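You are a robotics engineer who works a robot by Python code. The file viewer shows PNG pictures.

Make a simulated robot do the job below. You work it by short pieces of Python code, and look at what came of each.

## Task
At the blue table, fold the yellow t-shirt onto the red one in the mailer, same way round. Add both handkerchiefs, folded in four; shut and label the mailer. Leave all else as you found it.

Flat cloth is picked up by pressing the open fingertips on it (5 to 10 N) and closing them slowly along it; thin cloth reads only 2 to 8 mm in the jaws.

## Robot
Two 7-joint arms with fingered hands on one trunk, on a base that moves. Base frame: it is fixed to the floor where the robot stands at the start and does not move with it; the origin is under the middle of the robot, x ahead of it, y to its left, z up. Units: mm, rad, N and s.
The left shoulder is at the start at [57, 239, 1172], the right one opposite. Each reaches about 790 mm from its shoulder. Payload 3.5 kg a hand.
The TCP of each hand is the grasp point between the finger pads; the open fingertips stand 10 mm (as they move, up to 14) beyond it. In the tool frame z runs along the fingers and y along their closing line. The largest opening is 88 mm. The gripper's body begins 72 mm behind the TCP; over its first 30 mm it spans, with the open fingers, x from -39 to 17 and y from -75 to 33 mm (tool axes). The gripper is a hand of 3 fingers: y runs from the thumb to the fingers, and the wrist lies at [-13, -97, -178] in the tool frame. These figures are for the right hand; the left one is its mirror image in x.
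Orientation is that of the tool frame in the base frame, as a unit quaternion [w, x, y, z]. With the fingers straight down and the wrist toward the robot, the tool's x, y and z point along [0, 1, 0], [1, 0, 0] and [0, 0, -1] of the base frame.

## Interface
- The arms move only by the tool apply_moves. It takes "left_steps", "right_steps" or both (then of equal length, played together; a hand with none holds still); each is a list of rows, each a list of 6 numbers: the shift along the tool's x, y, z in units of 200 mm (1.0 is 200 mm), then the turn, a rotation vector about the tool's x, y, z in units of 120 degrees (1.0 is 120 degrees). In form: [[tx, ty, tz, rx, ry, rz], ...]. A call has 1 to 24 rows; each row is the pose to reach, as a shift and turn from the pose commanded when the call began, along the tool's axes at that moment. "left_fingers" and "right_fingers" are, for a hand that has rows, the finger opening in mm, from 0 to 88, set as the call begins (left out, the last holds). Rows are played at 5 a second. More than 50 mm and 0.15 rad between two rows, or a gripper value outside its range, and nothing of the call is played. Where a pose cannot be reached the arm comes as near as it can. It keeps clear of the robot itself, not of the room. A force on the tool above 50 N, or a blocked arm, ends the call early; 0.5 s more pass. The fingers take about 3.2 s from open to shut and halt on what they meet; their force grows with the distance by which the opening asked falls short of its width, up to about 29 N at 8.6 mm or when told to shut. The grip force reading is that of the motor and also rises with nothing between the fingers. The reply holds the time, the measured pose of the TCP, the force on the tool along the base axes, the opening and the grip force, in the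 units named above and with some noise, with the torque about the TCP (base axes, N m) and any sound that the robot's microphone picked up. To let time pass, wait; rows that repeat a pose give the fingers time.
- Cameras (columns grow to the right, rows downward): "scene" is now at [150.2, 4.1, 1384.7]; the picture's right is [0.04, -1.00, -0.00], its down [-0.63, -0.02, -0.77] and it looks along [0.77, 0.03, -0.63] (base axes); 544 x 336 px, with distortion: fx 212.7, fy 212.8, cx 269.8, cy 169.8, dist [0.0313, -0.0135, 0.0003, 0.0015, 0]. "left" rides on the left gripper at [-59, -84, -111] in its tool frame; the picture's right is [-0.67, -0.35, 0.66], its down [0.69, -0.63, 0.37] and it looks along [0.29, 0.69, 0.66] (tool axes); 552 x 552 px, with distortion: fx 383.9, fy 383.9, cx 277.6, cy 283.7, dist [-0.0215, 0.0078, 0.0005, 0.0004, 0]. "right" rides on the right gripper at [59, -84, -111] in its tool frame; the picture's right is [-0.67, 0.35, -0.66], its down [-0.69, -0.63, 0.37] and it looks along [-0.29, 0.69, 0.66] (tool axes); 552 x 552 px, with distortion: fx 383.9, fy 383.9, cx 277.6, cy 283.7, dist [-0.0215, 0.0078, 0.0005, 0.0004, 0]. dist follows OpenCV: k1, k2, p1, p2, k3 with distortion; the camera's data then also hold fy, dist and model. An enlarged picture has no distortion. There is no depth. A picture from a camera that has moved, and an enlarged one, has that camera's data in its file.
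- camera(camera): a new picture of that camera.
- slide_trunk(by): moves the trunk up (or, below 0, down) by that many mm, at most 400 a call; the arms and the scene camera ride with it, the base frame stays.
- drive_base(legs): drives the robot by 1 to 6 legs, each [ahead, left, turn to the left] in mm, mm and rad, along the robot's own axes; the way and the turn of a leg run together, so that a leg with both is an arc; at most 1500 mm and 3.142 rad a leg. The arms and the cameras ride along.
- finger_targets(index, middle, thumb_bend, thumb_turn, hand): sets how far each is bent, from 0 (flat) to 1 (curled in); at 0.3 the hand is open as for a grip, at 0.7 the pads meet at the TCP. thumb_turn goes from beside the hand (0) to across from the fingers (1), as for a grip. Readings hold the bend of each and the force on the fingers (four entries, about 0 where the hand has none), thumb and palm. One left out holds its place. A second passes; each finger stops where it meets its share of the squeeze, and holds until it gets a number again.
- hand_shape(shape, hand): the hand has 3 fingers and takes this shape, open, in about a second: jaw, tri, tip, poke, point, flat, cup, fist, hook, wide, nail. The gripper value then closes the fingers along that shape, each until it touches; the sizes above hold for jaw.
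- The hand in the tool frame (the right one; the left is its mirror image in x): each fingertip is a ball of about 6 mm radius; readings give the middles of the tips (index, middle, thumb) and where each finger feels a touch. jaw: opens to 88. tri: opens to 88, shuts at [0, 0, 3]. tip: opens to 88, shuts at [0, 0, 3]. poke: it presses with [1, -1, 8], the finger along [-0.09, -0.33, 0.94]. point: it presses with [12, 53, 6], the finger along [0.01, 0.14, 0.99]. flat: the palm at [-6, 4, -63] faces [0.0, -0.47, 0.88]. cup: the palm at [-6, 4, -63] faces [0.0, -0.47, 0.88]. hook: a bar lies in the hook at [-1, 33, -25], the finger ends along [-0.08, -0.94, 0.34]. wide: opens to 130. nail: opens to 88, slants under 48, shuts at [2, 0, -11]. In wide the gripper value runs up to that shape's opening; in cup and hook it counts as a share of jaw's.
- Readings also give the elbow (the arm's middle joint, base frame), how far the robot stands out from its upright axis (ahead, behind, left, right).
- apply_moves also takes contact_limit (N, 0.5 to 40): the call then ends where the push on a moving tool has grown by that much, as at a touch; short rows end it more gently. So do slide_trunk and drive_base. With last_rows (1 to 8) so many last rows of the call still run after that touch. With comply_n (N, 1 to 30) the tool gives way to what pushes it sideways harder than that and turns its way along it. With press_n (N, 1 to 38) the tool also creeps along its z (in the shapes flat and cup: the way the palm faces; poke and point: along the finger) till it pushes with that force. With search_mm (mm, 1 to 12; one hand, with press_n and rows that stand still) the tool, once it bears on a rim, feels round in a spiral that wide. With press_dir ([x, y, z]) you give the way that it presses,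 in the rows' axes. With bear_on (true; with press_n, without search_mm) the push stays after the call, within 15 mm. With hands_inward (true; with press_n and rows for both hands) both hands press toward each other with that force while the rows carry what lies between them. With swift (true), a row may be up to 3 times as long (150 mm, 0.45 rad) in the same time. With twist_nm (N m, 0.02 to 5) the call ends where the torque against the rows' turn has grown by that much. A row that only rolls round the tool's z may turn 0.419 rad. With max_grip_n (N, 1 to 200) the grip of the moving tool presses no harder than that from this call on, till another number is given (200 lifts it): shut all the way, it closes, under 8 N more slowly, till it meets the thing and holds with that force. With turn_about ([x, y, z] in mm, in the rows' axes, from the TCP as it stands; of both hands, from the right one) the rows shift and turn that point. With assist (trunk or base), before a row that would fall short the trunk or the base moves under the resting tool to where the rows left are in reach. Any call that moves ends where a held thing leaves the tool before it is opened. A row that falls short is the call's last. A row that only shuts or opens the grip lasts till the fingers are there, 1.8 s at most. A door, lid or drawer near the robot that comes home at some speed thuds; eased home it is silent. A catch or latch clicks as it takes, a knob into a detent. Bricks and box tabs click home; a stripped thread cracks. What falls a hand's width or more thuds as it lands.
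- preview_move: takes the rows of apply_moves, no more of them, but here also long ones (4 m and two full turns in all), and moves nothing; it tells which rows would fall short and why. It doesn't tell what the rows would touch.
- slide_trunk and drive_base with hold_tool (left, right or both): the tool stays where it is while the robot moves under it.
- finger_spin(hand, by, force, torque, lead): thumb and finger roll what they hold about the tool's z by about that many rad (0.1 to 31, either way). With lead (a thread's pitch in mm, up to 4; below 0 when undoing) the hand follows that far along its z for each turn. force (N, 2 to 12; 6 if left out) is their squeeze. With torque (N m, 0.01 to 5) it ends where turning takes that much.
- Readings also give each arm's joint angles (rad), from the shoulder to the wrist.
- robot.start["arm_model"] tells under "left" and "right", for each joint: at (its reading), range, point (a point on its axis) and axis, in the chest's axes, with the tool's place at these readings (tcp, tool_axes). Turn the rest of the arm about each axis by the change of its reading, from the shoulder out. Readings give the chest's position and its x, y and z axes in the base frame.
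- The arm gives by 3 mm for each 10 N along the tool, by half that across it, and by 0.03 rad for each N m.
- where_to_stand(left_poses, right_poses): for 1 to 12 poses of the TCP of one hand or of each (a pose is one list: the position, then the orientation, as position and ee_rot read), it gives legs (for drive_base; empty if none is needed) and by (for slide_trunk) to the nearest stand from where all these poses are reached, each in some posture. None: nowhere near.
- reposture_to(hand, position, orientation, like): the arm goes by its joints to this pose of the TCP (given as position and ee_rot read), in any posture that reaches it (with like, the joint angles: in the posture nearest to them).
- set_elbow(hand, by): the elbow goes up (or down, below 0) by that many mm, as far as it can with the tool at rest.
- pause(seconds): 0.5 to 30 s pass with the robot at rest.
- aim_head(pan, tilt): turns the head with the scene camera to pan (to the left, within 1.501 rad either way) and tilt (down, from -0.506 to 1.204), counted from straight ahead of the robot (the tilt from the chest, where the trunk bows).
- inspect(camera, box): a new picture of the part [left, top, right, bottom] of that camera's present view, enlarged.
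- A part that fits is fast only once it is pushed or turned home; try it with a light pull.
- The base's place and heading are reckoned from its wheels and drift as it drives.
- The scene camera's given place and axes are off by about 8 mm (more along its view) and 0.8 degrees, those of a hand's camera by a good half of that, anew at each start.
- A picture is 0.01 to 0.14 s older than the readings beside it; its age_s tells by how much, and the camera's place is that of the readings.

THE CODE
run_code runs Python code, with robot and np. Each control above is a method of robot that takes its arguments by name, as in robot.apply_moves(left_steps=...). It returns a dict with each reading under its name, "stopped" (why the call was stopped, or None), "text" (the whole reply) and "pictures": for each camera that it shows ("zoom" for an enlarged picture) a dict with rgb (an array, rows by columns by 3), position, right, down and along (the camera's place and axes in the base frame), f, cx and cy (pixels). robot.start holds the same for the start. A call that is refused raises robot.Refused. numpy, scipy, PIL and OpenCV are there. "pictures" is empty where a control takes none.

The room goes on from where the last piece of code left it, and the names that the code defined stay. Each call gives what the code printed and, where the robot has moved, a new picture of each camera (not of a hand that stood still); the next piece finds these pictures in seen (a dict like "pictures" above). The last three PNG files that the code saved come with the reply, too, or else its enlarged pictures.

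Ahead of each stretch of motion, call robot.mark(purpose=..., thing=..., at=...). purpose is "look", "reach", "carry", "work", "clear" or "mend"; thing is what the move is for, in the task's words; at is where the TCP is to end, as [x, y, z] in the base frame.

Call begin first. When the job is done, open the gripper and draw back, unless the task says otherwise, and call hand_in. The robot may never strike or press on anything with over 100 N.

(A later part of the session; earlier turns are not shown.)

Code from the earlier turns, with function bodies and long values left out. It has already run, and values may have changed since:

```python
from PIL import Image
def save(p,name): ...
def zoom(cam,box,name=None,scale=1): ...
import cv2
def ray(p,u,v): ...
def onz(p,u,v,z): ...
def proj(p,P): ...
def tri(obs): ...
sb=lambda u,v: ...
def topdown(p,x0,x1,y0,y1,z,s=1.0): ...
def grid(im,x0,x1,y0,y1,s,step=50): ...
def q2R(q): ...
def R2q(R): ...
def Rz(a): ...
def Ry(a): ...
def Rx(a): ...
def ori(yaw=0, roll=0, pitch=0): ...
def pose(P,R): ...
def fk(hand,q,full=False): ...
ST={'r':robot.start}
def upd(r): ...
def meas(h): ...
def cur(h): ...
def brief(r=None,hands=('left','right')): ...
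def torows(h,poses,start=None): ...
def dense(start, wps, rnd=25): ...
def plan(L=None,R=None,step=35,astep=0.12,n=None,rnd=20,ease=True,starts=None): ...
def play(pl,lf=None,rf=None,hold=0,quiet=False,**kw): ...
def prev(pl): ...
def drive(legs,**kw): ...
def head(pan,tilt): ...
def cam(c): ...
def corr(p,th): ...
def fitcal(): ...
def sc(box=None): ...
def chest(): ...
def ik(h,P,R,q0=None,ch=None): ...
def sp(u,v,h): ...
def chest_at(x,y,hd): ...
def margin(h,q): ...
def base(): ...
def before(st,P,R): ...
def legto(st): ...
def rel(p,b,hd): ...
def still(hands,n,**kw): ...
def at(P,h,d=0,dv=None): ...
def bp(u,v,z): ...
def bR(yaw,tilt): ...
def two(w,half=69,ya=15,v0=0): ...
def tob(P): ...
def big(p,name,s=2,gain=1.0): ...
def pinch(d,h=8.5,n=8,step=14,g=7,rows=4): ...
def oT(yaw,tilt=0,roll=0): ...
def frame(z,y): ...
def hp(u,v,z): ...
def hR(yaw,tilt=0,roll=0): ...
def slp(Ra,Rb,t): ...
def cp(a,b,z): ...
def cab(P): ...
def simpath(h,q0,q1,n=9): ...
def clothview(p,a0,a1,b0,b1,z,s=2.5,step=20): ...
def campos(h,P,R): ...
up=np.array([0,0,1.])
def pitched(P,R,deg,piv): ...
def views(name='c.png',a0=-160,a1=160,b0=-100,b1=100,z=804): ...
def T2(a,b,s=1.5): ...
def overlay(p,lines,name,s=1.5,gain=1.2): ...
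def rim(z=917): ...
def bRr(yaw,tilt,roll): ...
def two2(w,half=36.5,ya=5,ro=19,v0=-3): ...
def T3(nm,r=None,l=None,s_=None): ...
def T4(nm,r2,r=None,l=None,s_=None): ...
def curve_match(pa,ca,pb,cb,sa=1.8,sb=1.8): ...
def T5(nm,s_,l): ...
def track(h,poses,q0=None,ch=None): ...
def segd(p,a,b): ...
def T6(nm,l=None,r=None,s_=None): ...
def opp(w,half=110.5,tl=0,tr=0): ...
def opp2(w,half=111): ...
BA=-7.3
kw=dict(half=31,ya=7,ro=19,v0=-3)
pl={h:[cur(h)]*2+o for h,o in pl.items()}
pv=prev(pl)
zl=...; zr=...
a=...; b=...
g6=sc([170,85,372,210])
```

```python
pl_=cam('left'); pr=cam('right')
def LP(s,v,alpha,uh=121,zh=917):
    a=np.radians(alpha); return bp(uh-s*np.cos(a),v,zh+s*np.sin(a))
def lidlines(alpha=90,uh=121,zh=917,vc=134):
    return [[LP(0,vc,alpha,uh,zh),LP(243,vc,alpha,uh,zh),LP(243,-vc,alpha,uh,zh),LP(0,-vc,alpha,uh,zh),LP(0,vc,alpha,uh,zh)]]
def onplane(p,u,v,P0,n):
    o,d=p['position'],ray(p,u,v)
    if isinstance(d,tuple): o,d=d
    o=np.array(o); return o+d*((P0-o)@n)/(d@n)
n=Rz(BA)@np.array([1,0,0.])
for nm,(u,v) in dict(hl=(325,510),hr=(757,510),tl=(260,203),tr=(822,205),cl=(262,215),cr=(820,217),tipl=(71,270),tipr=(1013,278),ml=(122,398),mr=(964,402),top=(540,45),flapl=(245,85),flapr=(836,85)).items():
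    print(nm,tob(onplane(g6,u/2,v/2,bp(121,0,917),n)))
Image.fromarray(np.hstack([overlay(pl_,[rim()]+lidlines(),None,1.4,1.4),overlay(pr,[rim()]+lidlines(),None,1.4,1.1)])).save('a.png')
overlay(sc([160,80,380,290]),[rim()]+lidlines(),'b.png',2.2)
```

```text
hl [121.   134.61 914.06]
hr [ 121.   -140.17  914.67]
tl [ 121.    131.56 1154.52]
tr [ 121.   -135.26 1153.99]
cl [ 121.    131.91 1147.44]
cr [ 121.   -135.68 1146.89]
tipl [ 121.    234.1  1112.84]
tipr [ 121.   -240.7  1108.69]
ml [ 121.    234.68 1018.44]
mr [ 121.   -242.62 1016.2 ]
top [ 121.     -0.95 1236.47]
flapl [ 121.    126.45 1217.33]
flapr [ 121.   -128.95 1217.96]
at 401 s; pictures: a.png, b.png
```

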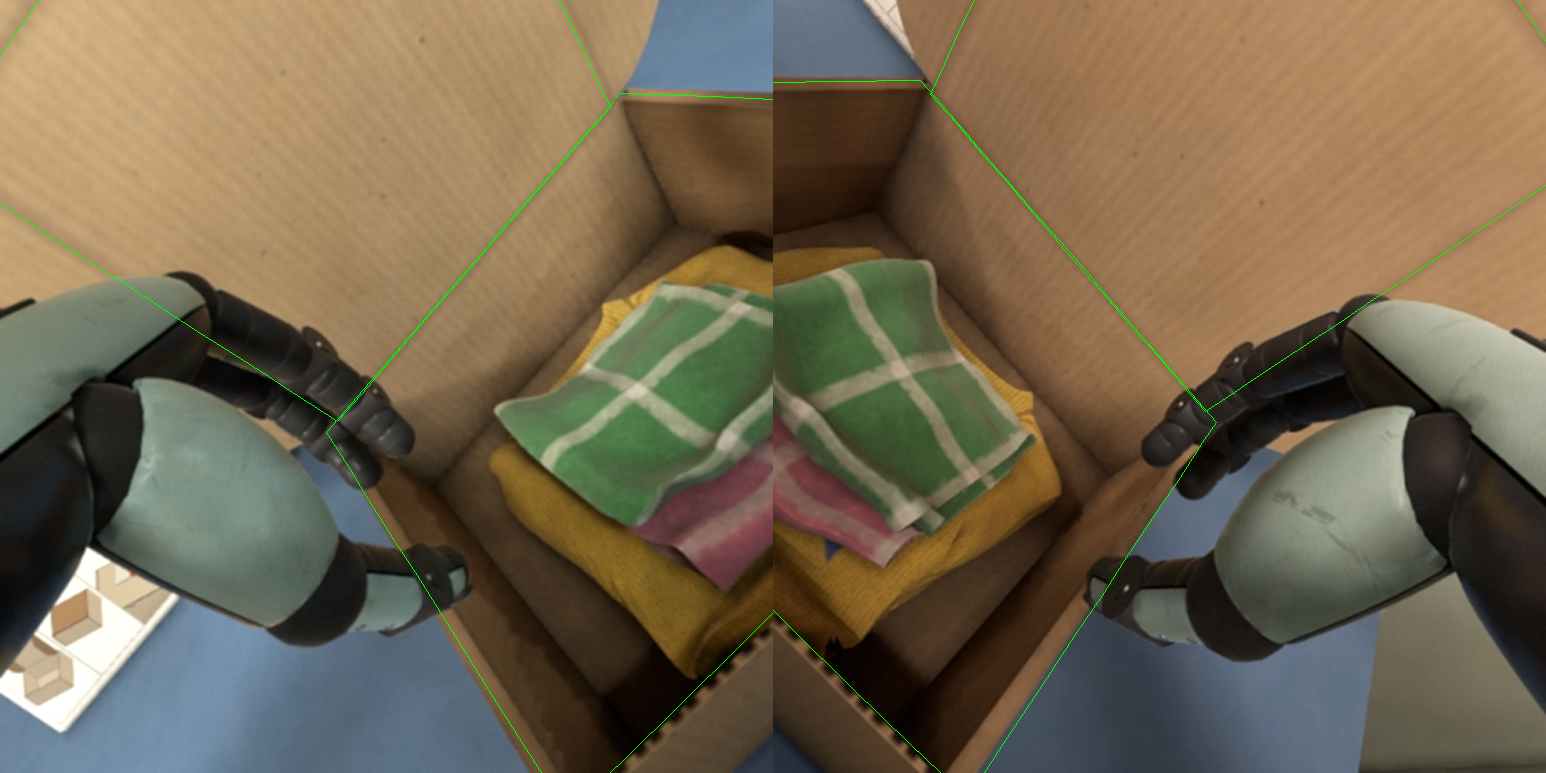

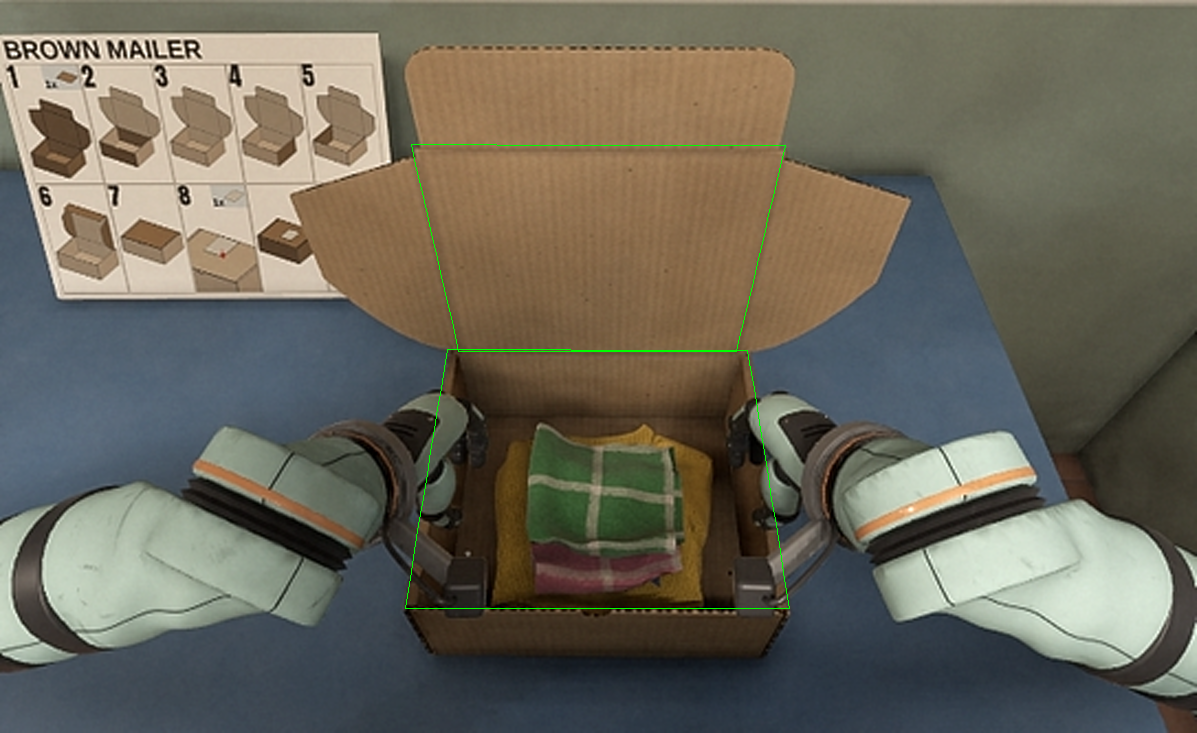

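```python
s0=sc(); print('wall foot',onz(s0,406,208,0),onz(s0,432,290,0),onz(s0,440,330,0))
UH,ZH,VC=121.0,915.0,135.5
def lidR(alpha):
    # rotation of the lid from upright, about the box's v axis
    return Rz(BA)@Ry(-(90-alpha))
def earpose(side,alpha,theta,Y,w=66,s=189,du=0,tilt=0):
    sg=1 if side=='left' else -1; th=np.radians(theta)
    loc=np.array([-w*np.sin(th)+du,sg*(VC+w*np.cos(th)),s])
    P=bp(UH,0,ZH)+lidR(alpha)@loc
    R=lidR(alpha)@oT(-sg*Y,tilt,0)
    return P,R
def both(lst,**k): return dict(L=[earpose('left',*a,**k) for a in lst],R=[earpose('right',*a,**k) for a in lst])
print(np.round(lidR(45)@np.array([0,0,1.]),2))
for tilt in (0,12):
    def ap(side):
        sg=1 if side=='left' else -1
        P,R=earpose(side,90,0,126,du=-4,tilt=tilt)
        return [(bp(20,sg*180,1140),slp(cur(side)[1],R,0.6)),(P+up*58,R),(P,R)]
    pl1=plan(L=ap('left'),R=ap('right'),step=35,astep=0.14)
    st={h:pl1[h][-1] for h in pl1}
    pl2=plan(starts=st,step=14,**both([(93,20,116),(94,45,106),(94,72,96),(94,100,84),(80,100,84),(65,100,84),(50,100,84),(40,100,84)],tilt=tilt))
    print(len(pl1['left']),len(pl2['left']))
    prev(pl1); prev({h:pl1[h]+pl2[h] for h in pl1})
    o=track('right',pl1['right']+pl2['right']); k=len(pl1['right'])
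    for i in (k-4,k-1,k+8,len(o)-1): print(np.round(o[i][0],2),round(o[i][1],1),np.round(o[i][2]),np.round(o[i][3]))
```

```text
wall foot [ 1090.38 -1158.19    -0.  ] [  533.81 -1006.48     0.  ] [ 345.16 -929.48    0.  ]
[-0.7   0.09  0.71]
18 23
preview: every row is in reach
left fingertips at the last pose, as now bent (base frame): [[805.0, 153.0, 1101.0], [816.0, 143.0, 1101.0], [837.0, 180.0, 1101.0]]
right fingertips at the last pose, as now bent (base frame): [[758.0, -219.0, 1101.0], [771.0, -212.0, 1101.0], [782.0, -254.0, 1101.0]]
preview: every row is in reach
left fingertips at the last pose, as now bent (base frame): [[630.0, 90.0, 982.0], [640.0, 90.0, 994.0], [636.0, 132.0, 983.0]]
right fingertips at the last pose, as now bent (base frame): [[604.0, -114.0, 983.0], [613.0, -117.0, 994.0], [599.0, -156.0, 983.0]]
[ 1.2   0.79 -0.66  1.06  2.78 -2.41 -0.58] 0.0 [ 543. -368. 1265.] [ 816. -314. 1337.]
[ 1.14  0.7  -0.64  0.95  2.66 -2.44 -0.73] 0.0 [ 548. -350. 1238.] [ 830. -313. 1282.]
[ 0.86  0.8  -0.53  1.68  2.1  -1.75 -0.07] 0.0 [ 493. -396. 1186.] [ 722. -250. 1282.]
[-0.2   0.64 -0.45  2.4   0.69 -0.89 -0.77] 0.0 [ 221. -371. 1048.] [ 455. -214. 1103.]
18 23
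preview: right hand would fall short: row 15, 16, 17, 18 (row 15: joint 5 at its end (1 is at the shoulder); short by 12.0 mm and 0.105 rad; another posture of the arm reaches the last pose; with assist the robot looks for a place from which the rows are in reach)
left fingertips at the last pose, as now bent (base frame): [[805.0, 153.0, 1105.0], [816.0, 143.0, 1105.0], [837.0, 179.0, 1097.0]]
right fingertips at the last pose, as now bent (base frame): [[757.0, -219.0, 1105.0], [771.0, -212.0, 1105.0], [782.0, -253.0, 1097.0]]
preview: right hand would fall short: row 9, 10, 11 (row 9: joint 5 at its end (1 is at the shoulder); short by 12.0 mm and 0.105 rad; another posture of the arm reaches the last pose; with assist the robot looks for a place from which the rows are in reach)
left fingertips at the last pose, as now bent (base frame): [[626.0, 90.0, 985.0], [636.0, 91.0, 997.0], [639.0, 130.0, 980.0]]
right fingertips at the last pose, as now bent (base frame): [[601.0, -113.0, 985.0], [610.0, -116.0, 997.0], [602.0, -155.0, 980.0]]
[ 1.12  0.69 -0.44  0.96  2.84 -2.56 -0.48] 19.0 [ 546. -353. 1237.] [ 823. -338. 1310.]
[ 1.15  0.59 -0.45  0.7   2.84 -2.73 -0.61] 5.7 [ 559. -325. 1232.] [ 845. -342. 1256.]
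[ 0.67  0.57 -0.16  1.68  2.08 -1.95 -0.09] 0.0 [ 474. -356. 1116.] [ 713. -284. 1258.]
[-0.33  0.04  0.    2.29  1.42 -1.43 -1.5 ] 0.0 [ 194. -207. 1003.] [ 466. -250. 1085.]
at 401 s; pictures: scene
```

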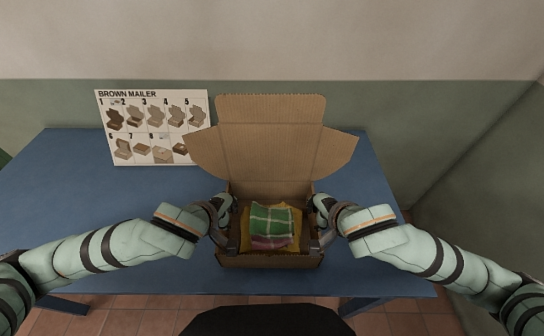

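```python
def ap(side):
    sg=1 if side=='left' else -1
    P,R=earpose(side,90,0,125,du=-4)
    return [(bp(15,sg*185,1135),slp(cur(side)[1],R,0.6)),(P+up*50,R)]
pl=plan(L=ap('left'),R=ap('right'),step=35,astep=0.14)
pv=prev(pl)
if 'every row' in pv['text']:
    robot.mark(purpose='reach',thing='mailer',at=[float(x) for x in earpose('right',90,0,125,du=-4)[0]])
    r=play(pl,lf=60,rf=60,max_grip_n=20)
    def earl(sg): return [[LP(232,sg*135.5,90,121,915),LP(196,sg*239,90,121,915),LP(101,sg*239,90,121,915)]]
    L=lidlines(90,121,915,135.5)+earl(1)+earl(-1)+[rim()]
    pl_=cam('left'); pr=cam('right')
    Image.fromarray(np.hstack([overlay(pl_,L,None,1.4,1.3),overlay(pr,L,None,1.4,1.1)])).save('a.png')
    overlay(sc([140,50,400,220]),L,'b.png',2.2)
```

```text
preview: every row is in reach
left fingertips at the last pose, as now bent (base frame): [[805.0, 153.0, 1151.0], [816.0, 143.0, 1151.0], [837.0, 181.0, 1151.0]]
right fingertips at the last pose, as now bent (base frame): [[758.0, -219.0, 1151.0], [771.0, -212.0, 1151.0], [782.0, -254.0, 1151.0]]
t 405.1 stopped: None base [278.9, 34.5, -0.084]
  left [823.7, 165.1, 1154.2] F [-0.1, -1.5, -0.7] gap 60.5 grip 0.1 elbow [631.0, 337.0, 1295.0] ff [0.1, 0.0, 0.0, 0.1, 0.0, 0.0]
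  right [771.6, -235.2, 1154.8] F [0.2, 0.5, 1.4] gap 60.9 grip 0.1 elbow [546.0, -368.0, 1280.0] ff [0.0, 0.1, 0.0, 0.1, 0.0, 0.1]
  > left joints allow a turn about the tool's z of: [0.0, -4.014]
  > right joints allow a turn about the tool's z of: [4.014, 0.0]
at 405 s; pictures: scene, right, left, a.png, b.png
```

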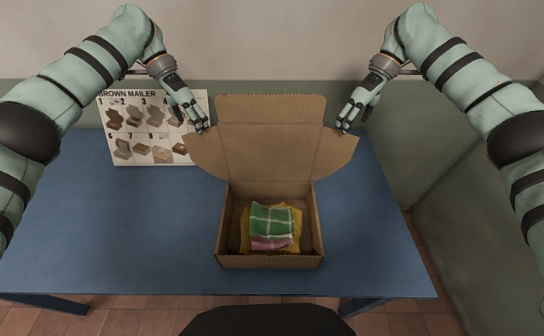

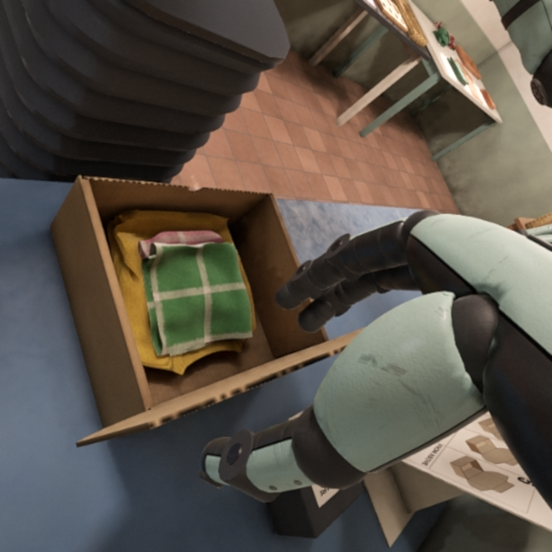

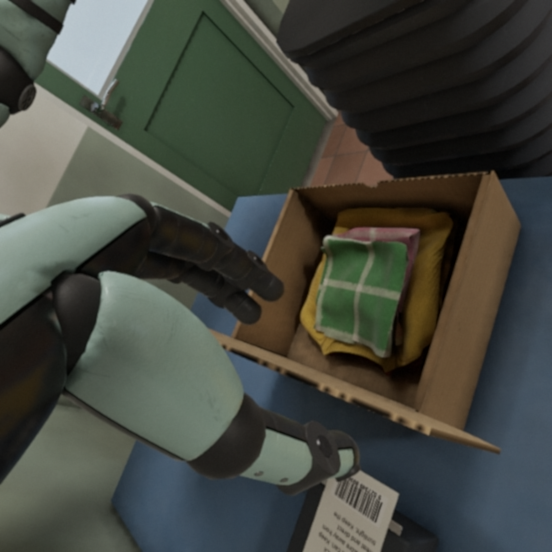

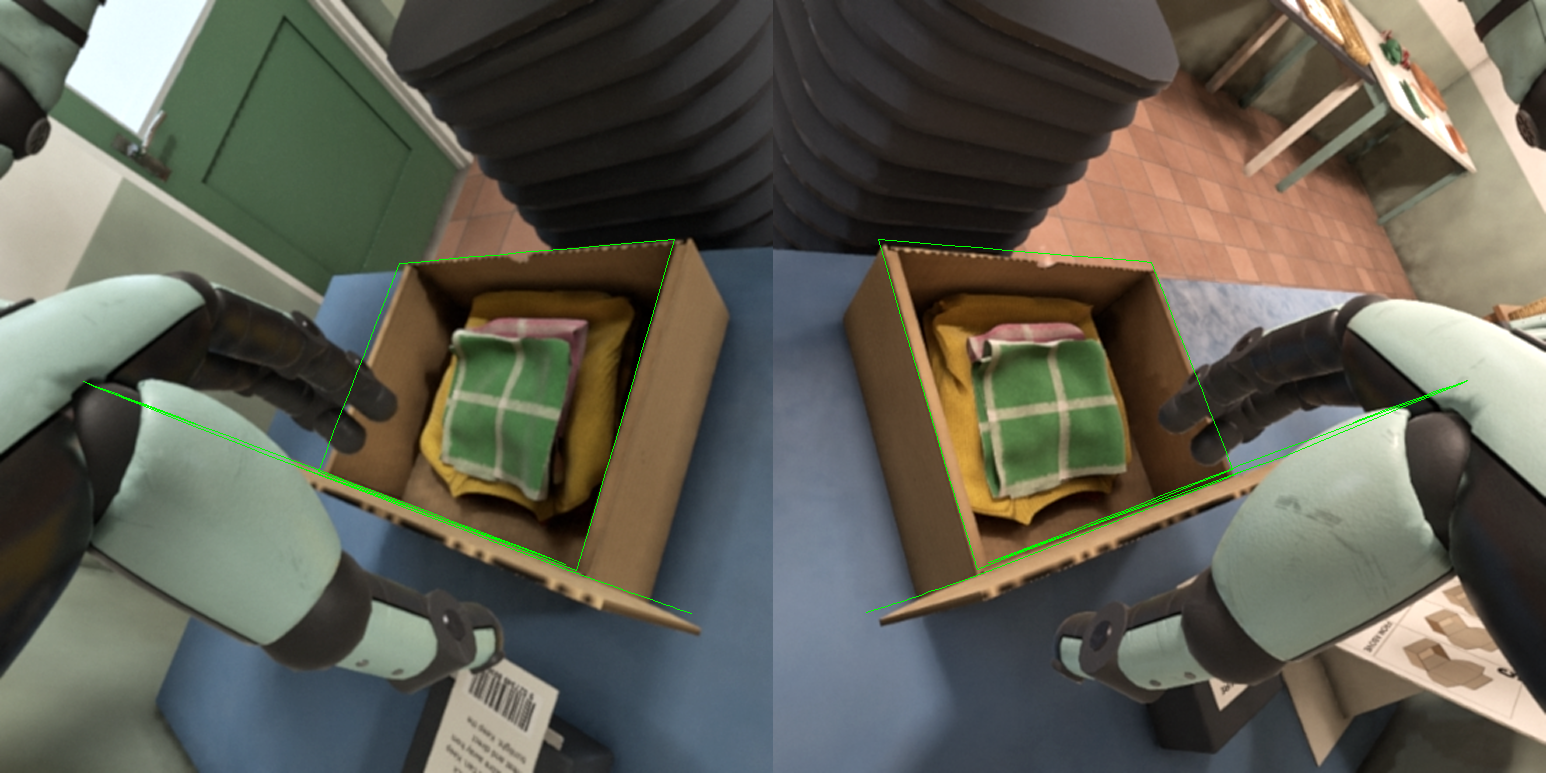

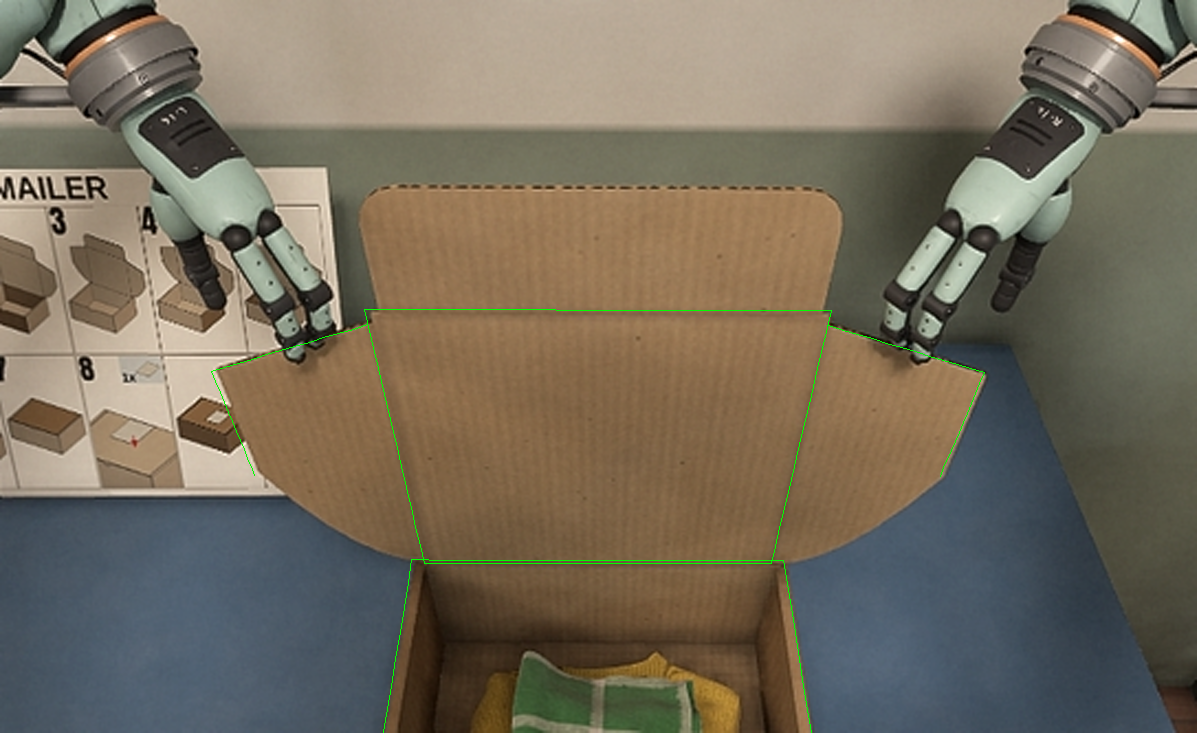

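```python
g7=sc([170,85,372,210])
def show(nm,obs): o=tri(obs); print(nm,tob(o[0]),o[1]); return o[0]
show('tip L',[(pl_,499.5,450),(g7,71/2,270/2)]); show('tip R',[(pr,77.5,443),(g7,1013/2,278/2)])
show('lid corner L',[(pl_,428,431),(g7,260/2,203/2)])
zl=zoom('left',[270,150,552,470]); zr=zoom('right',[30,150,330,460]); big(zl,'a.png',1.7,1.4); big(zr,'b.png',1.7,1.15)
```

```text
tip L [ 131.02  251.92 1095.62] [12.4, 12.4]
tip R [ 127.75 -251.54 1097.36] [7.4, 7.4]
lid corner L [ 153.3   187.89 1093.38] [50.1, 50.1]
at 405 s; pictures: a.png, b.png
```

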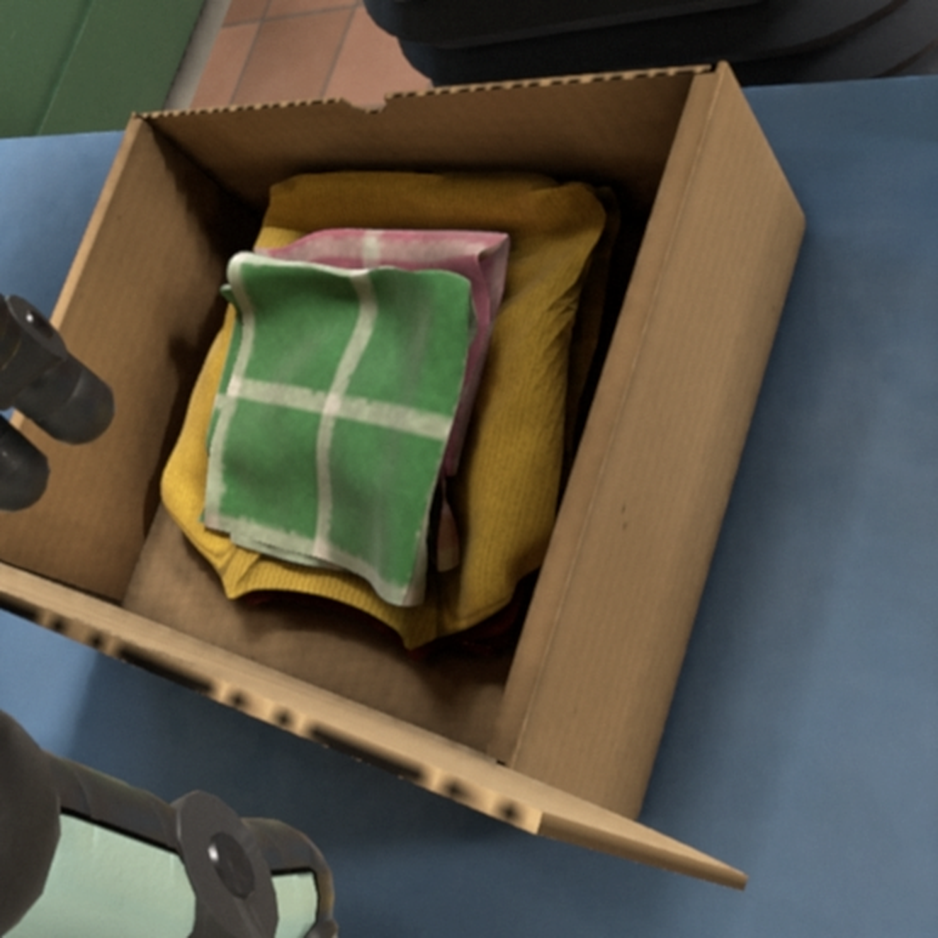

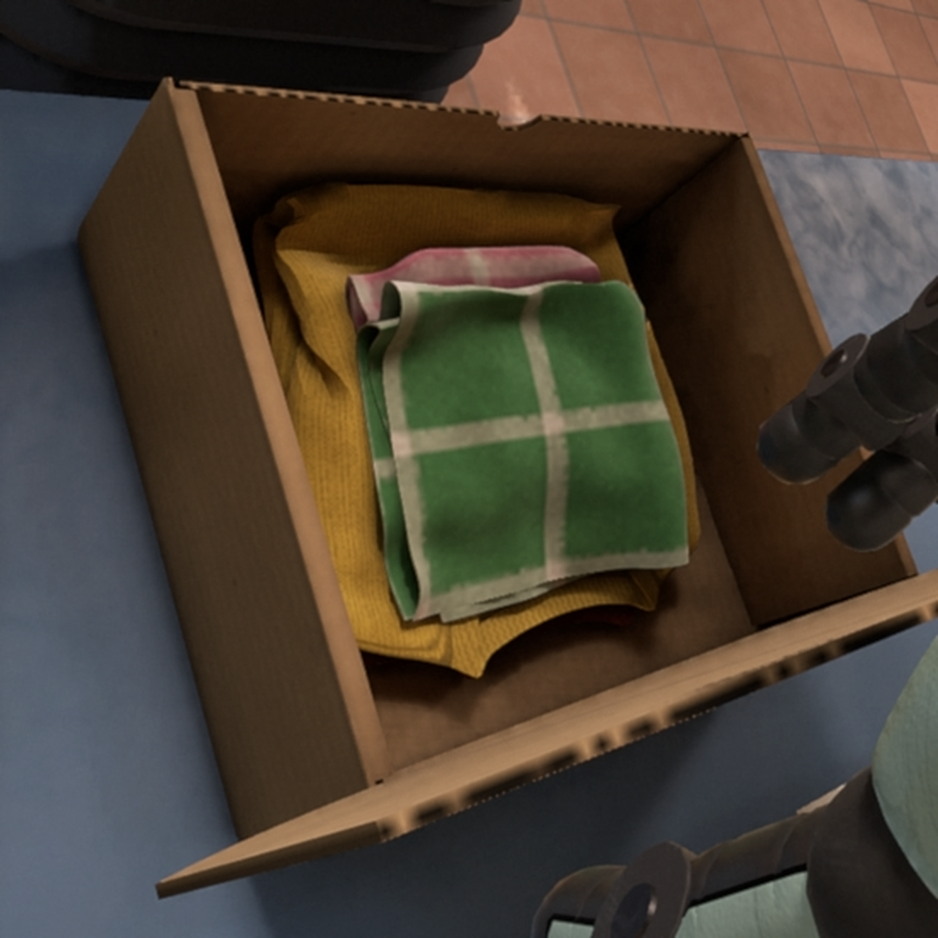

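```python
k=1.7
show('tip L',[(zl,538/k,822/k),(g7,71/2,270/2)]); show('mid L',[(zl,745/k,882/k),(g7,122/2,398/2)])
show('tip R',[(zr,385/k,830/k),(g7,1013/2,278/2)]); show('mid R',[(zr,158/k,890/k),(g7,964/2,402/2)])
show('FL',[(zl,723/k,62/k),(zr,747/k,135/k)]); show('FR',[(zl,133/k,116/k),(zr,168/k,78/k)])
show('notch',[(zl,368/k,109/k),(zr,520/k,127/k)])
show('green cross',[(zl,332/k,405/k),(zr,552/k,422/k)])
for nm,p,u,v in [('L wall back',zl,510,765),('L wall front',zl,723,62),('R wall back',zr,372,785),('R wall front',zr,168,78),('L inner back',zl,490,755),('R inner back',zr,386,778)]: print(nm,tob(onz(p,u/k,v/k,917)))
```

```text
tip L [ 127.72  238.47 1105.8 ] [1.8, 1.8]
mid L [ 128.04  239.9  1009.43] [2.3, 2.3]
tip R [ 124.22 -237.29 1110.05] [4.1, 4.1]
mid R [ 123.76 -238.78 1017.64] [4.1, 4.1]
FL [-120.57  153.75  910.35] [4.6, 4.6]
FR [-123.18 -138.66  910.89] [1.3, 1.3]
notch [-117.47    8.93  906.15] [2.9, 2.9]
green cross [  5.7    7.24 860.51] [2.4, 2.4]
L wall back [123.27 152.99 917.  ]
L wall front [-121.54  155.56  917.  ]
R wall back [ 125.67 -144.88  917.  ]
R wall front [-117.45 -141.89  917.  ]
L inner back [122.63 146.24 917.  ]
R inner back [ 125.28 -140.12  917.  ]
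at 405 s; pictures: none, as the robot has not moved
```

```python
ims=[]
for h,p in (('left',pl_),('right',pr)):
    P,R=meas(h); tips=np.array(ST['r'][h+'_fingertips']); W=P+tips@R.T
    a=np.clip(np.asarray(p['rgb']).astype(float)*(2.0 if h=='left' else 1.4),0,255).astype(np.uint8); s=2.5
    a=cv2.resize(a,None,fx=s,fy=s,interpolation=cv2.INTER_CUBIC)
    for w in W:
        uv=(proj(p,w[None])[0]+.5)*s-.5; rad=6/np.linalg.norm(w-p['position'])*383.9*s
        cv2.circle(a,(int(uv[0]),int(uv[1])),int(rad),(0,255,0),1)
    print(h,[tob(w) for w in W],tob(p['position']))
    ims.append(a[int(250*s):int(500*s),int(170*s):int(390*s)])
Image.fromarray(np.hstack(ims)).save('a.png')
```

```text
left [array([  92.59,  174.72, 1151.5 ]), array([ 106.08,  165.58, 1151.6 ]), array([ 138.66,  230.95, 1150.7 ])] [ 118.71  303.   1265.6 ]
right [array([  91.41, -176.45, 1152.37]), array([ 104.03, -167.78, 1151.1 ]), array([ 137.74, -233.02, 1151.12])] [ 117.11 -305.43 1265.4 ]
at 405 s; pictures: a.png
```

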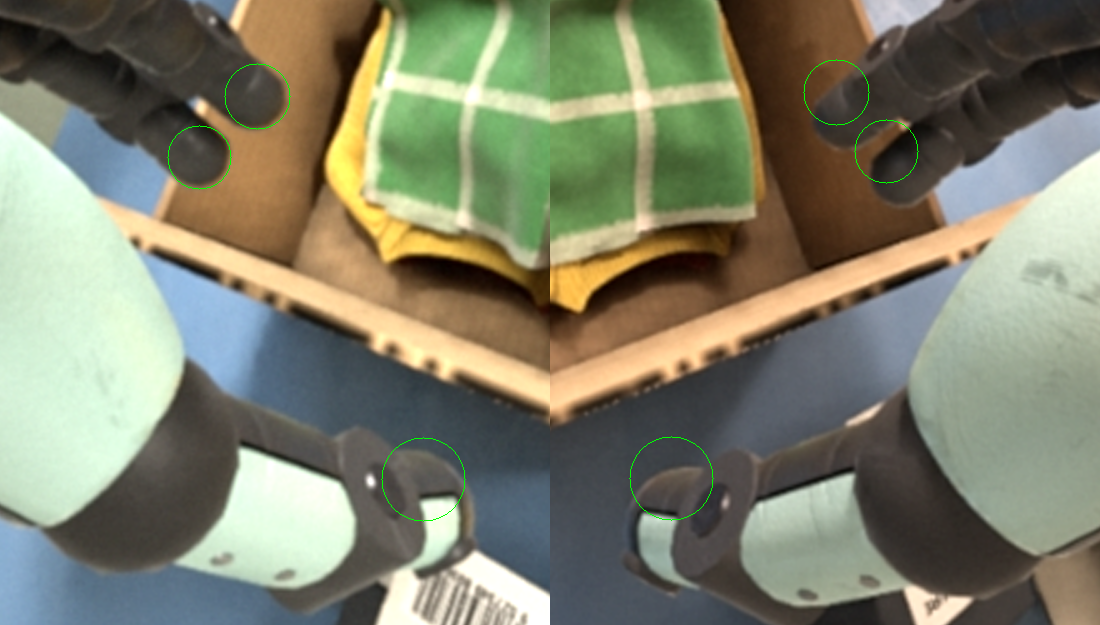

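```python
DU={'left':4.0,'right':-0.5}
def both(lst,du0=0,**k): return dict(L=[earpose('left',*a,du=du0+DU['left'],**k) for a in lst],R=[earpose('right',*a,du=du0+DU['right'],**k) for a in lst])
b=both([(90,0,125)],du0=-4,s=188)
pl=plan(step=16,L=[(b['L'][0][0]+up*40,b['L'][0][1])]+b['L'],R=[(b['R'][0][0]+up*40,b['R'][0][1])]+b['R'])
pv=prev(pl)
if 'every row' in pv['text']:
    r=play(pl,lf=54,rf=54)
    pl_=cam('left'); pr=cam('right')
    big(sc([140,50,400,220]),'b.png',2,1.2)
```

```text
preview: every row is in reach
left fingertips at the last pose, as now bent (base frame): [[799.0, 141.0, 1100.0], [811.0, 132.0, 1100.0], [852.0, 192.0, 1100.0]]
right fingertips at the last pose, as now bent (base frame): [[750.0, -205.0, 1100.0], [764.0, -199.0, 1100.0], [789.0, -268.0, 1100.0]]
t 407.3 stopped: None base [278.9, 34.5, -0.084]
  left [827.0, 164.6, 1103.3] F [0.4, -2.0, -0.3] gap 54.6 grip 0.0 elbow [630.0, 331.0, 1267.0] ff [0.0, 0.1, 0.1, 0.0, 0.0, 0.1]
  right [772.2, -234.9, 1102.8] F [0.8, 1.0, 3.4] gap 55.0 grip 0.0 elbow [543.0, -365.0, 1248.0] ff [0.1, 0.0, 0.1, 0.0, 0.0, 0.0]
  > left joints allow a turn about the tool's z of: [0.349, -3.316]
  > right joints allow a turn about the tool's z of: [3.142, -0.175]
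at 407 s; pictures: scene, right, left, b.png
```

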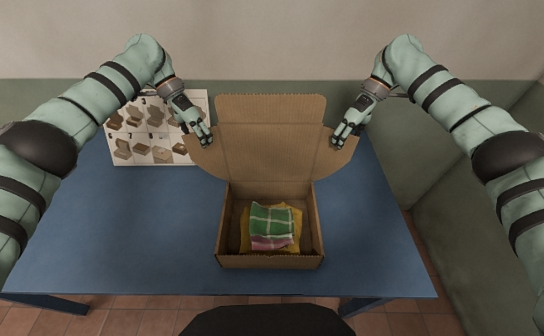

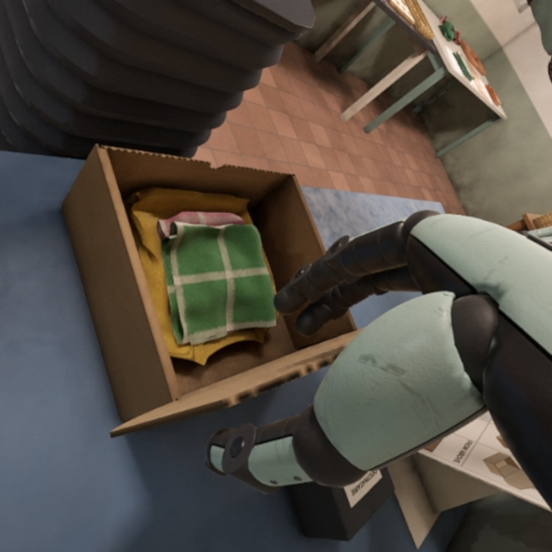

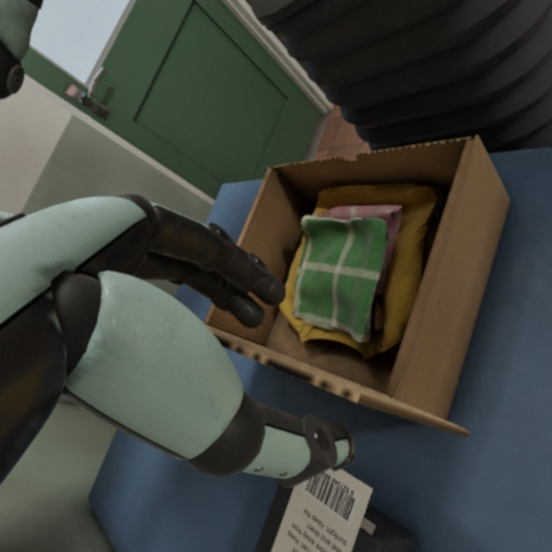

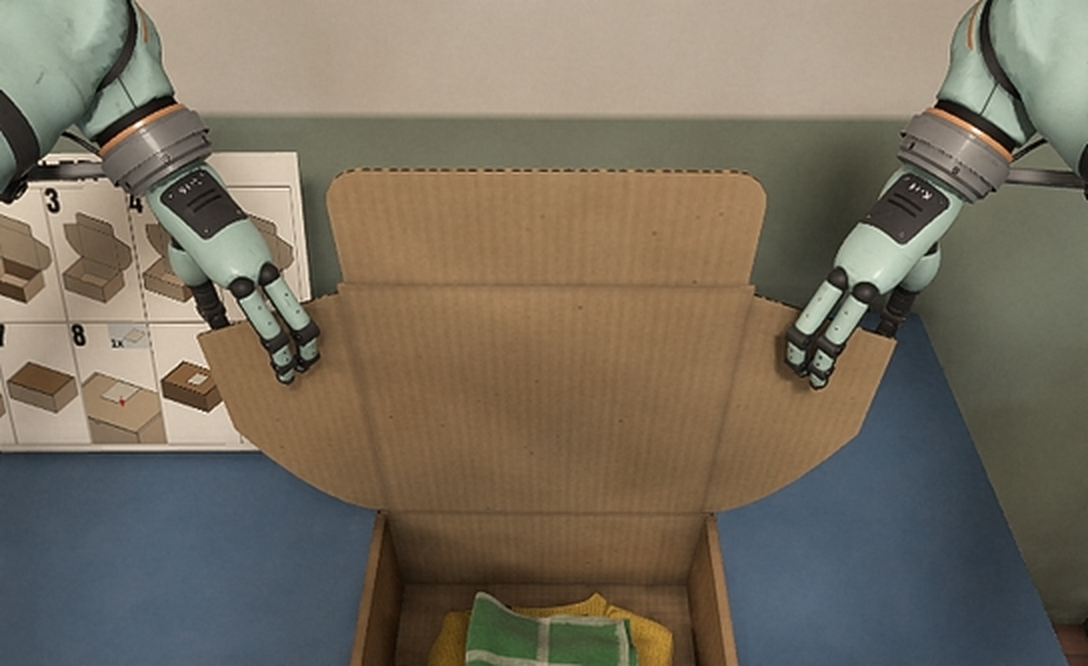

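```python
seq=[(90,0,118),(90.5,2,112),(91,5,110),(91.5,9,110),(92,14,110),(92.5,20,110),(93,26,109),(93,32,108),(93,37,107),(93,40,106),(93,40,106)]
dus=np.linspace(-4,-1.5,len(seq))
pl={h:[earpose(h,*a,du=d+DU[h],s=188) for a,d in zip(seq,dus)] for h in ('left','right')}
pv=prev(pl)
if 'every row' in pv['text']:
    robot.mark(purpose='work',thing='mailer',at=[float(x) for x in earpose('right',94,100,84)[0]])
    r=play(pl,lf=0,rf=0,max_grip_n=10)
    print(r['left_fingertips'],r['right_fingertips'])
    big(sc([140,50,400,280]),'b.png',2,1.2)
```

```text
preview: every row is in reach
left fingertips at the last pose, as now bent (base frame): [[777.0, 125.0, 1103.0], [790.0, 119.0, 1102.0], [808.0, 184.0, 1101.0]]
right fingertips at the last pose, as now bent (base frame): [[734.0, -184.0, 1102.0], [747.0, -182.0, 1102.0], [749.0, -249.0, 1102.0]]
t 410.0 stopped: None base [278.9, 34.5, -0.084]
  left [795.0, 154.0, 1104.7] F [1.7, 2.8, -0.6] gap 1.8 grip 10.2 elbow [608.0, 388.0, 1249.0] ff [0.6, 6.4, 0.1, 0.0, 8.6, 0.0]
  right [744.0, -216.3, 1105.1] F [0.0, -3.2, 0.1] gap 4.2 grip 10.0 elbow [509.0, -402.0, 1232.0] ff [0.1, 8.5, 0.0, 0.0, 8.9, 0.0]
  > left joints allow a turn about the tool's z of: [0.524, -3.665]
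  > right joints allow a turn about the tool's z of: [2.793, -0.524]
   left_touch [[0.1, -10.0, 0.2], [12.4, 6.7, 4.4], [0.7, -12.8, 2.7]]
   right_touch [None, [-12.4, 6.8, 5.4], [-1.1, -15.2, 3.2]]
[[-3.7, -6.1, -0.1], [9.1, 8.9, 5.7], [3.8, -16.0, 3.8]] [[4.8, -4.5, 1.1], [-9.8, 8.6, 5.8], [-4.2, -17.8, 3.6]]
at 410 s; pictures: scene, right, left, b.png
```

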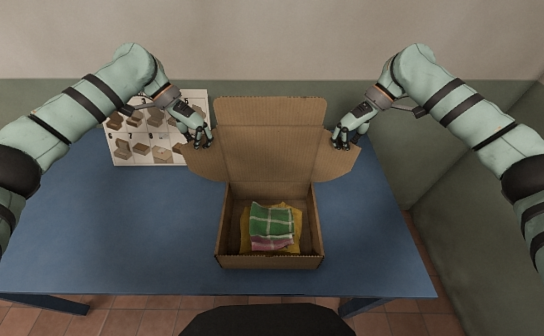

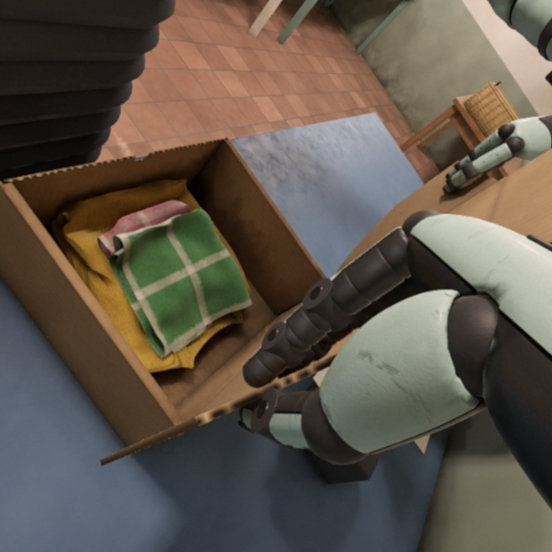

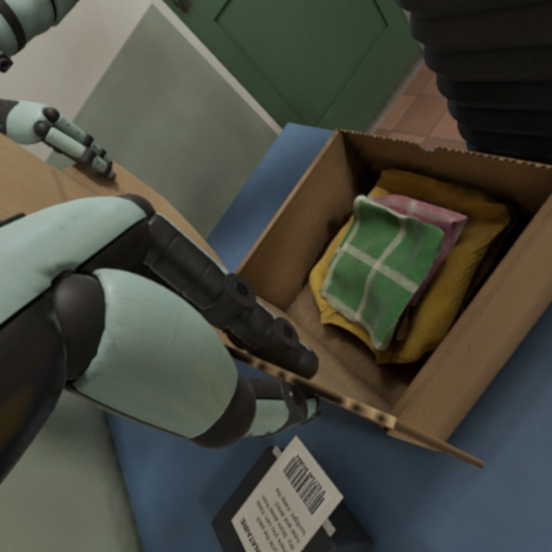

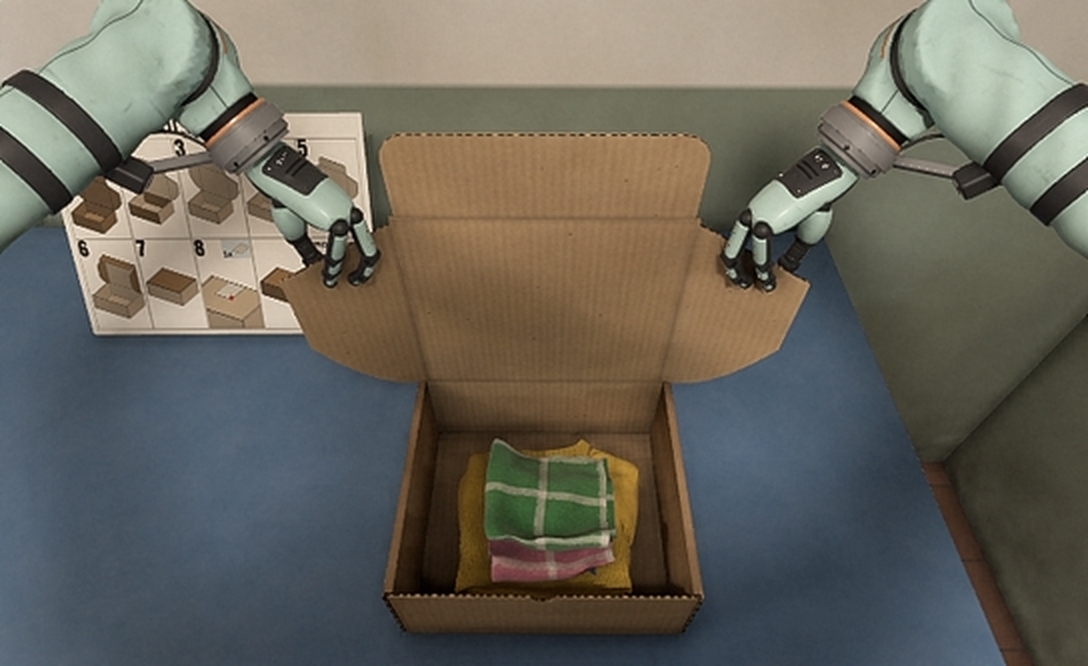

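```python
def earpt(sg,alpha,theta,w,s): 
    th=np.radians(theta); return bp(UH,0,ZH)+lidR(alpha)@np.array([-w*np.sin(th),sg*(VC+w*np.cos(th)),s])
def flappt(alpha,phi,t,v):
    ph=np.radians(phi); return bp(UH,0,ZH)+lidR(alpha)@np.array([-t*np.sin(ph),v,240+t*np.cos(ph)])
def model(alpha,tl,tr,phi=0):
    L=[[earpt(1,alpha,0,0,0),earpt(1,alpha,0,0,240),earpt(-1,alpha,0,0,240),earpt(-1,alpha,0,0,0),earpt(1,alpha,0,0,0)]]
    for sg,t in ((1,tl),(-1,tr)): L.append([earpt(sg,alpha,t,w,s) for w,s in [(0,232),(104,195),(104,100),(78,55),(45,20),(20,5),(0,2)]])
    L.append([flappt(alpha,phi,t,v) for t,v in [(0,128),(68,128),(82,112),(82,-112),(68,-128),(0,-128)]])
    return L+[rim()]
g8=sc([140,50,400,280])
for nm,(u,v),f in [('lid corner L',(382,217),lambda a:earpt(1,a,0,0,240)),('lid corner R',(707,219),lambda a:earpt(-1,a,0,0,240))]:
    print(nm,[(a,np.round(proj(g8,f(a)[None])[0]*2,0).tolist()) for a in (84,87,90,93)],(u,v))
for sg,(u,v) in ((1,(282,278)),(-1,(812,281))):
    print([(t,np.round(proj(g8,earpt(sg,87,t,104,195)[None])[0]*2,0).tolist()) for t in (10,20,30,40)],(u,v))
overlay(g8,model(87,22,22),'b.png',2)
for h in ('left','right'):
    P,R=meas(h); print(h,[tob(P+R@np.array(t)) for t in ST['r'][h+'_fingertips']])
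```

```text
lid corner L [(84, [382.0, 231.0]), (87, [384.0, 221.0]), (90, [387.0, 211.0]), (93, [389.0, 202.0])] (382, 217)
lid corner R [(84, [705.0, 232.0]), (87, [702.0, 221.0]), (90, [700.0, 212.0]), (93, [698.0, 203.0])] (707, 219)
[(10, [276.0, 273.0]), (20, [276.0, 287.0]), (30, [280.0, 301.0]), (40, [288.0, 315.0])] (282, 278)
[(10, [810.0, 273.0]), (20, [810.0, 288.0]), (30, [806.0, 302.0]), (40, [798.0, 315.0])] (812, 281)
left [array([  88.62,  192.96, 1104.92]), array([  96.37,  174.98, 1098.65]), array([  98.4 ,  200.36, 1100.55])]
right [array([  83.5 , -193.38, 1104.17]), array([  93.58, -176.7 , 1098.95]), array([  95.7 , -203.62, 1100.96])]
at 410 s; pictures: b.png
```

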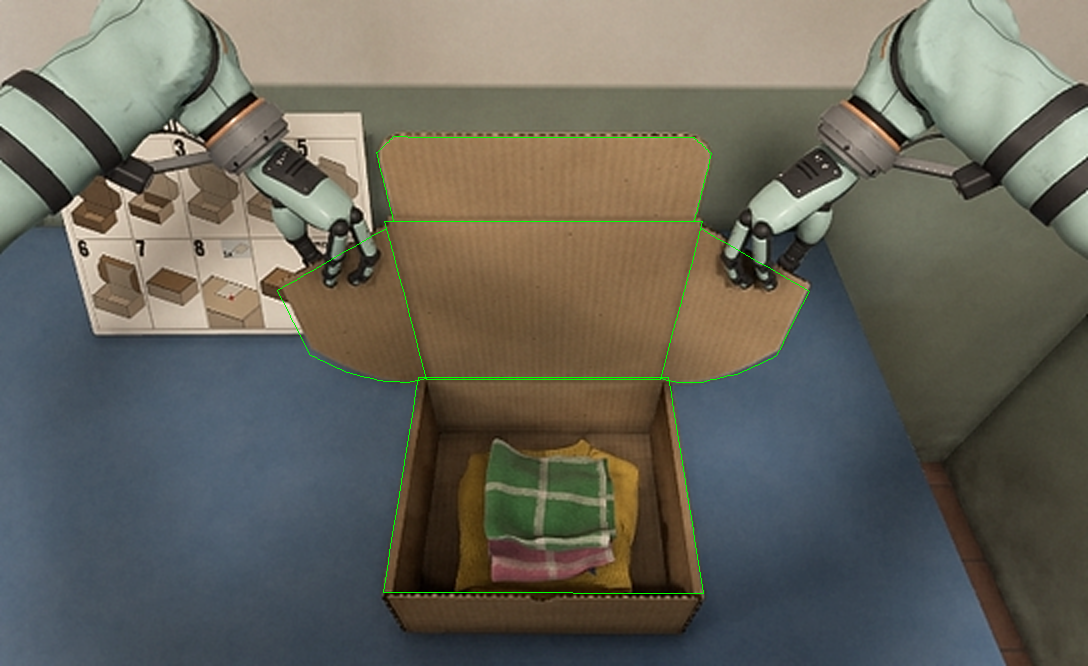

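```python
seq=[(92,45,101),(93,60,94),(93.5,75,88),(93.5,90,83),(93.5,103,80)]
b=both(seq,w=60,s=188,du0=-1)
pl=plan(step=8,astep=0.08,rnd=6,**b)
pv=prev(pl); print(len(pl['left']))
if 'every row' in pv['text']:
    r=play(pl)
    print(r['left_fingertips'],r['right_fingertips'])
    for h in ('left','right'):
        P,R=meas(h); print(h,[tob(P+R@np.array(t)) for t in ST['r'][h+'_fingertips']])
    g8=sc([170,70,370,280]); overlay(g8,model(93,95,95),'b.png',2.2)
```

```text
preview: every row is in reach
left fingertips at the last pose, as now bent (base frame): [[769.0, 98.0, 1106.0], [782.0, 83.0, 1101.0], [776.0, 106.0, 1103.0]]
right fingertips at the last pose, as now bent (base frame): [[733.0, -155.0, 1107.0], [749.0, -145.0, 1101.0], [737.0, -167.0, 1103.0]]
10
t 412.6 stopped: None base [278.9, 34.5, -0.084]
  left [772.2, 92.5, 1107.2] F [1.8, 2.2, 1.9] gap 0.4 grip 9.9 elbow [601.0, 403.0, 1247.0] ff [6.8, 0.0, 0.0, 0.0, 10.0, 0.0]
  right [737.0, -150.4, 1107.7] F [-3.0, -3.3, 5.5] gap 0.0 grip 9.8 elbow [499.0, -407.0, 1219.0] ff [5.9, 0.0, 0.0, 0.0, 8.7, 0.0]
  > left joints allow a turn about the tool's z of: [1.047, -2.967]
  > right joints allow a turn about the tool's z of: [2.967, -1.047]
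   left_touch [[-6.7, -8.2, 0.7], None, [1.3, -11.3, 3.0]]
   right_touch [[3.7, -8.8, 1.0], None, [-1.1, -10.7, 3.0]]
[[-6.6, -5.1, 1.6], [9.3, 2.2, 1.8], [2.5, -14.9, 3.0]] [[4.8, -4.5, 1.1], [-8.6, -0.7, 1.9], [-1.9, -14.9, 3.7]]
left [array([  68.16,  126.  , 1106.03]), array([  85.07,  121.66, 1104.86]), array([  75.27,  137.27, 1104.24])]
right [array([  66.01, -126.82, 1106.94]), array([  79.8 , -125.45, 1105.28]), array([  70.59, -138.24, 1104.03])]
at 413 s; pictures: scene, right, left, b.png
```

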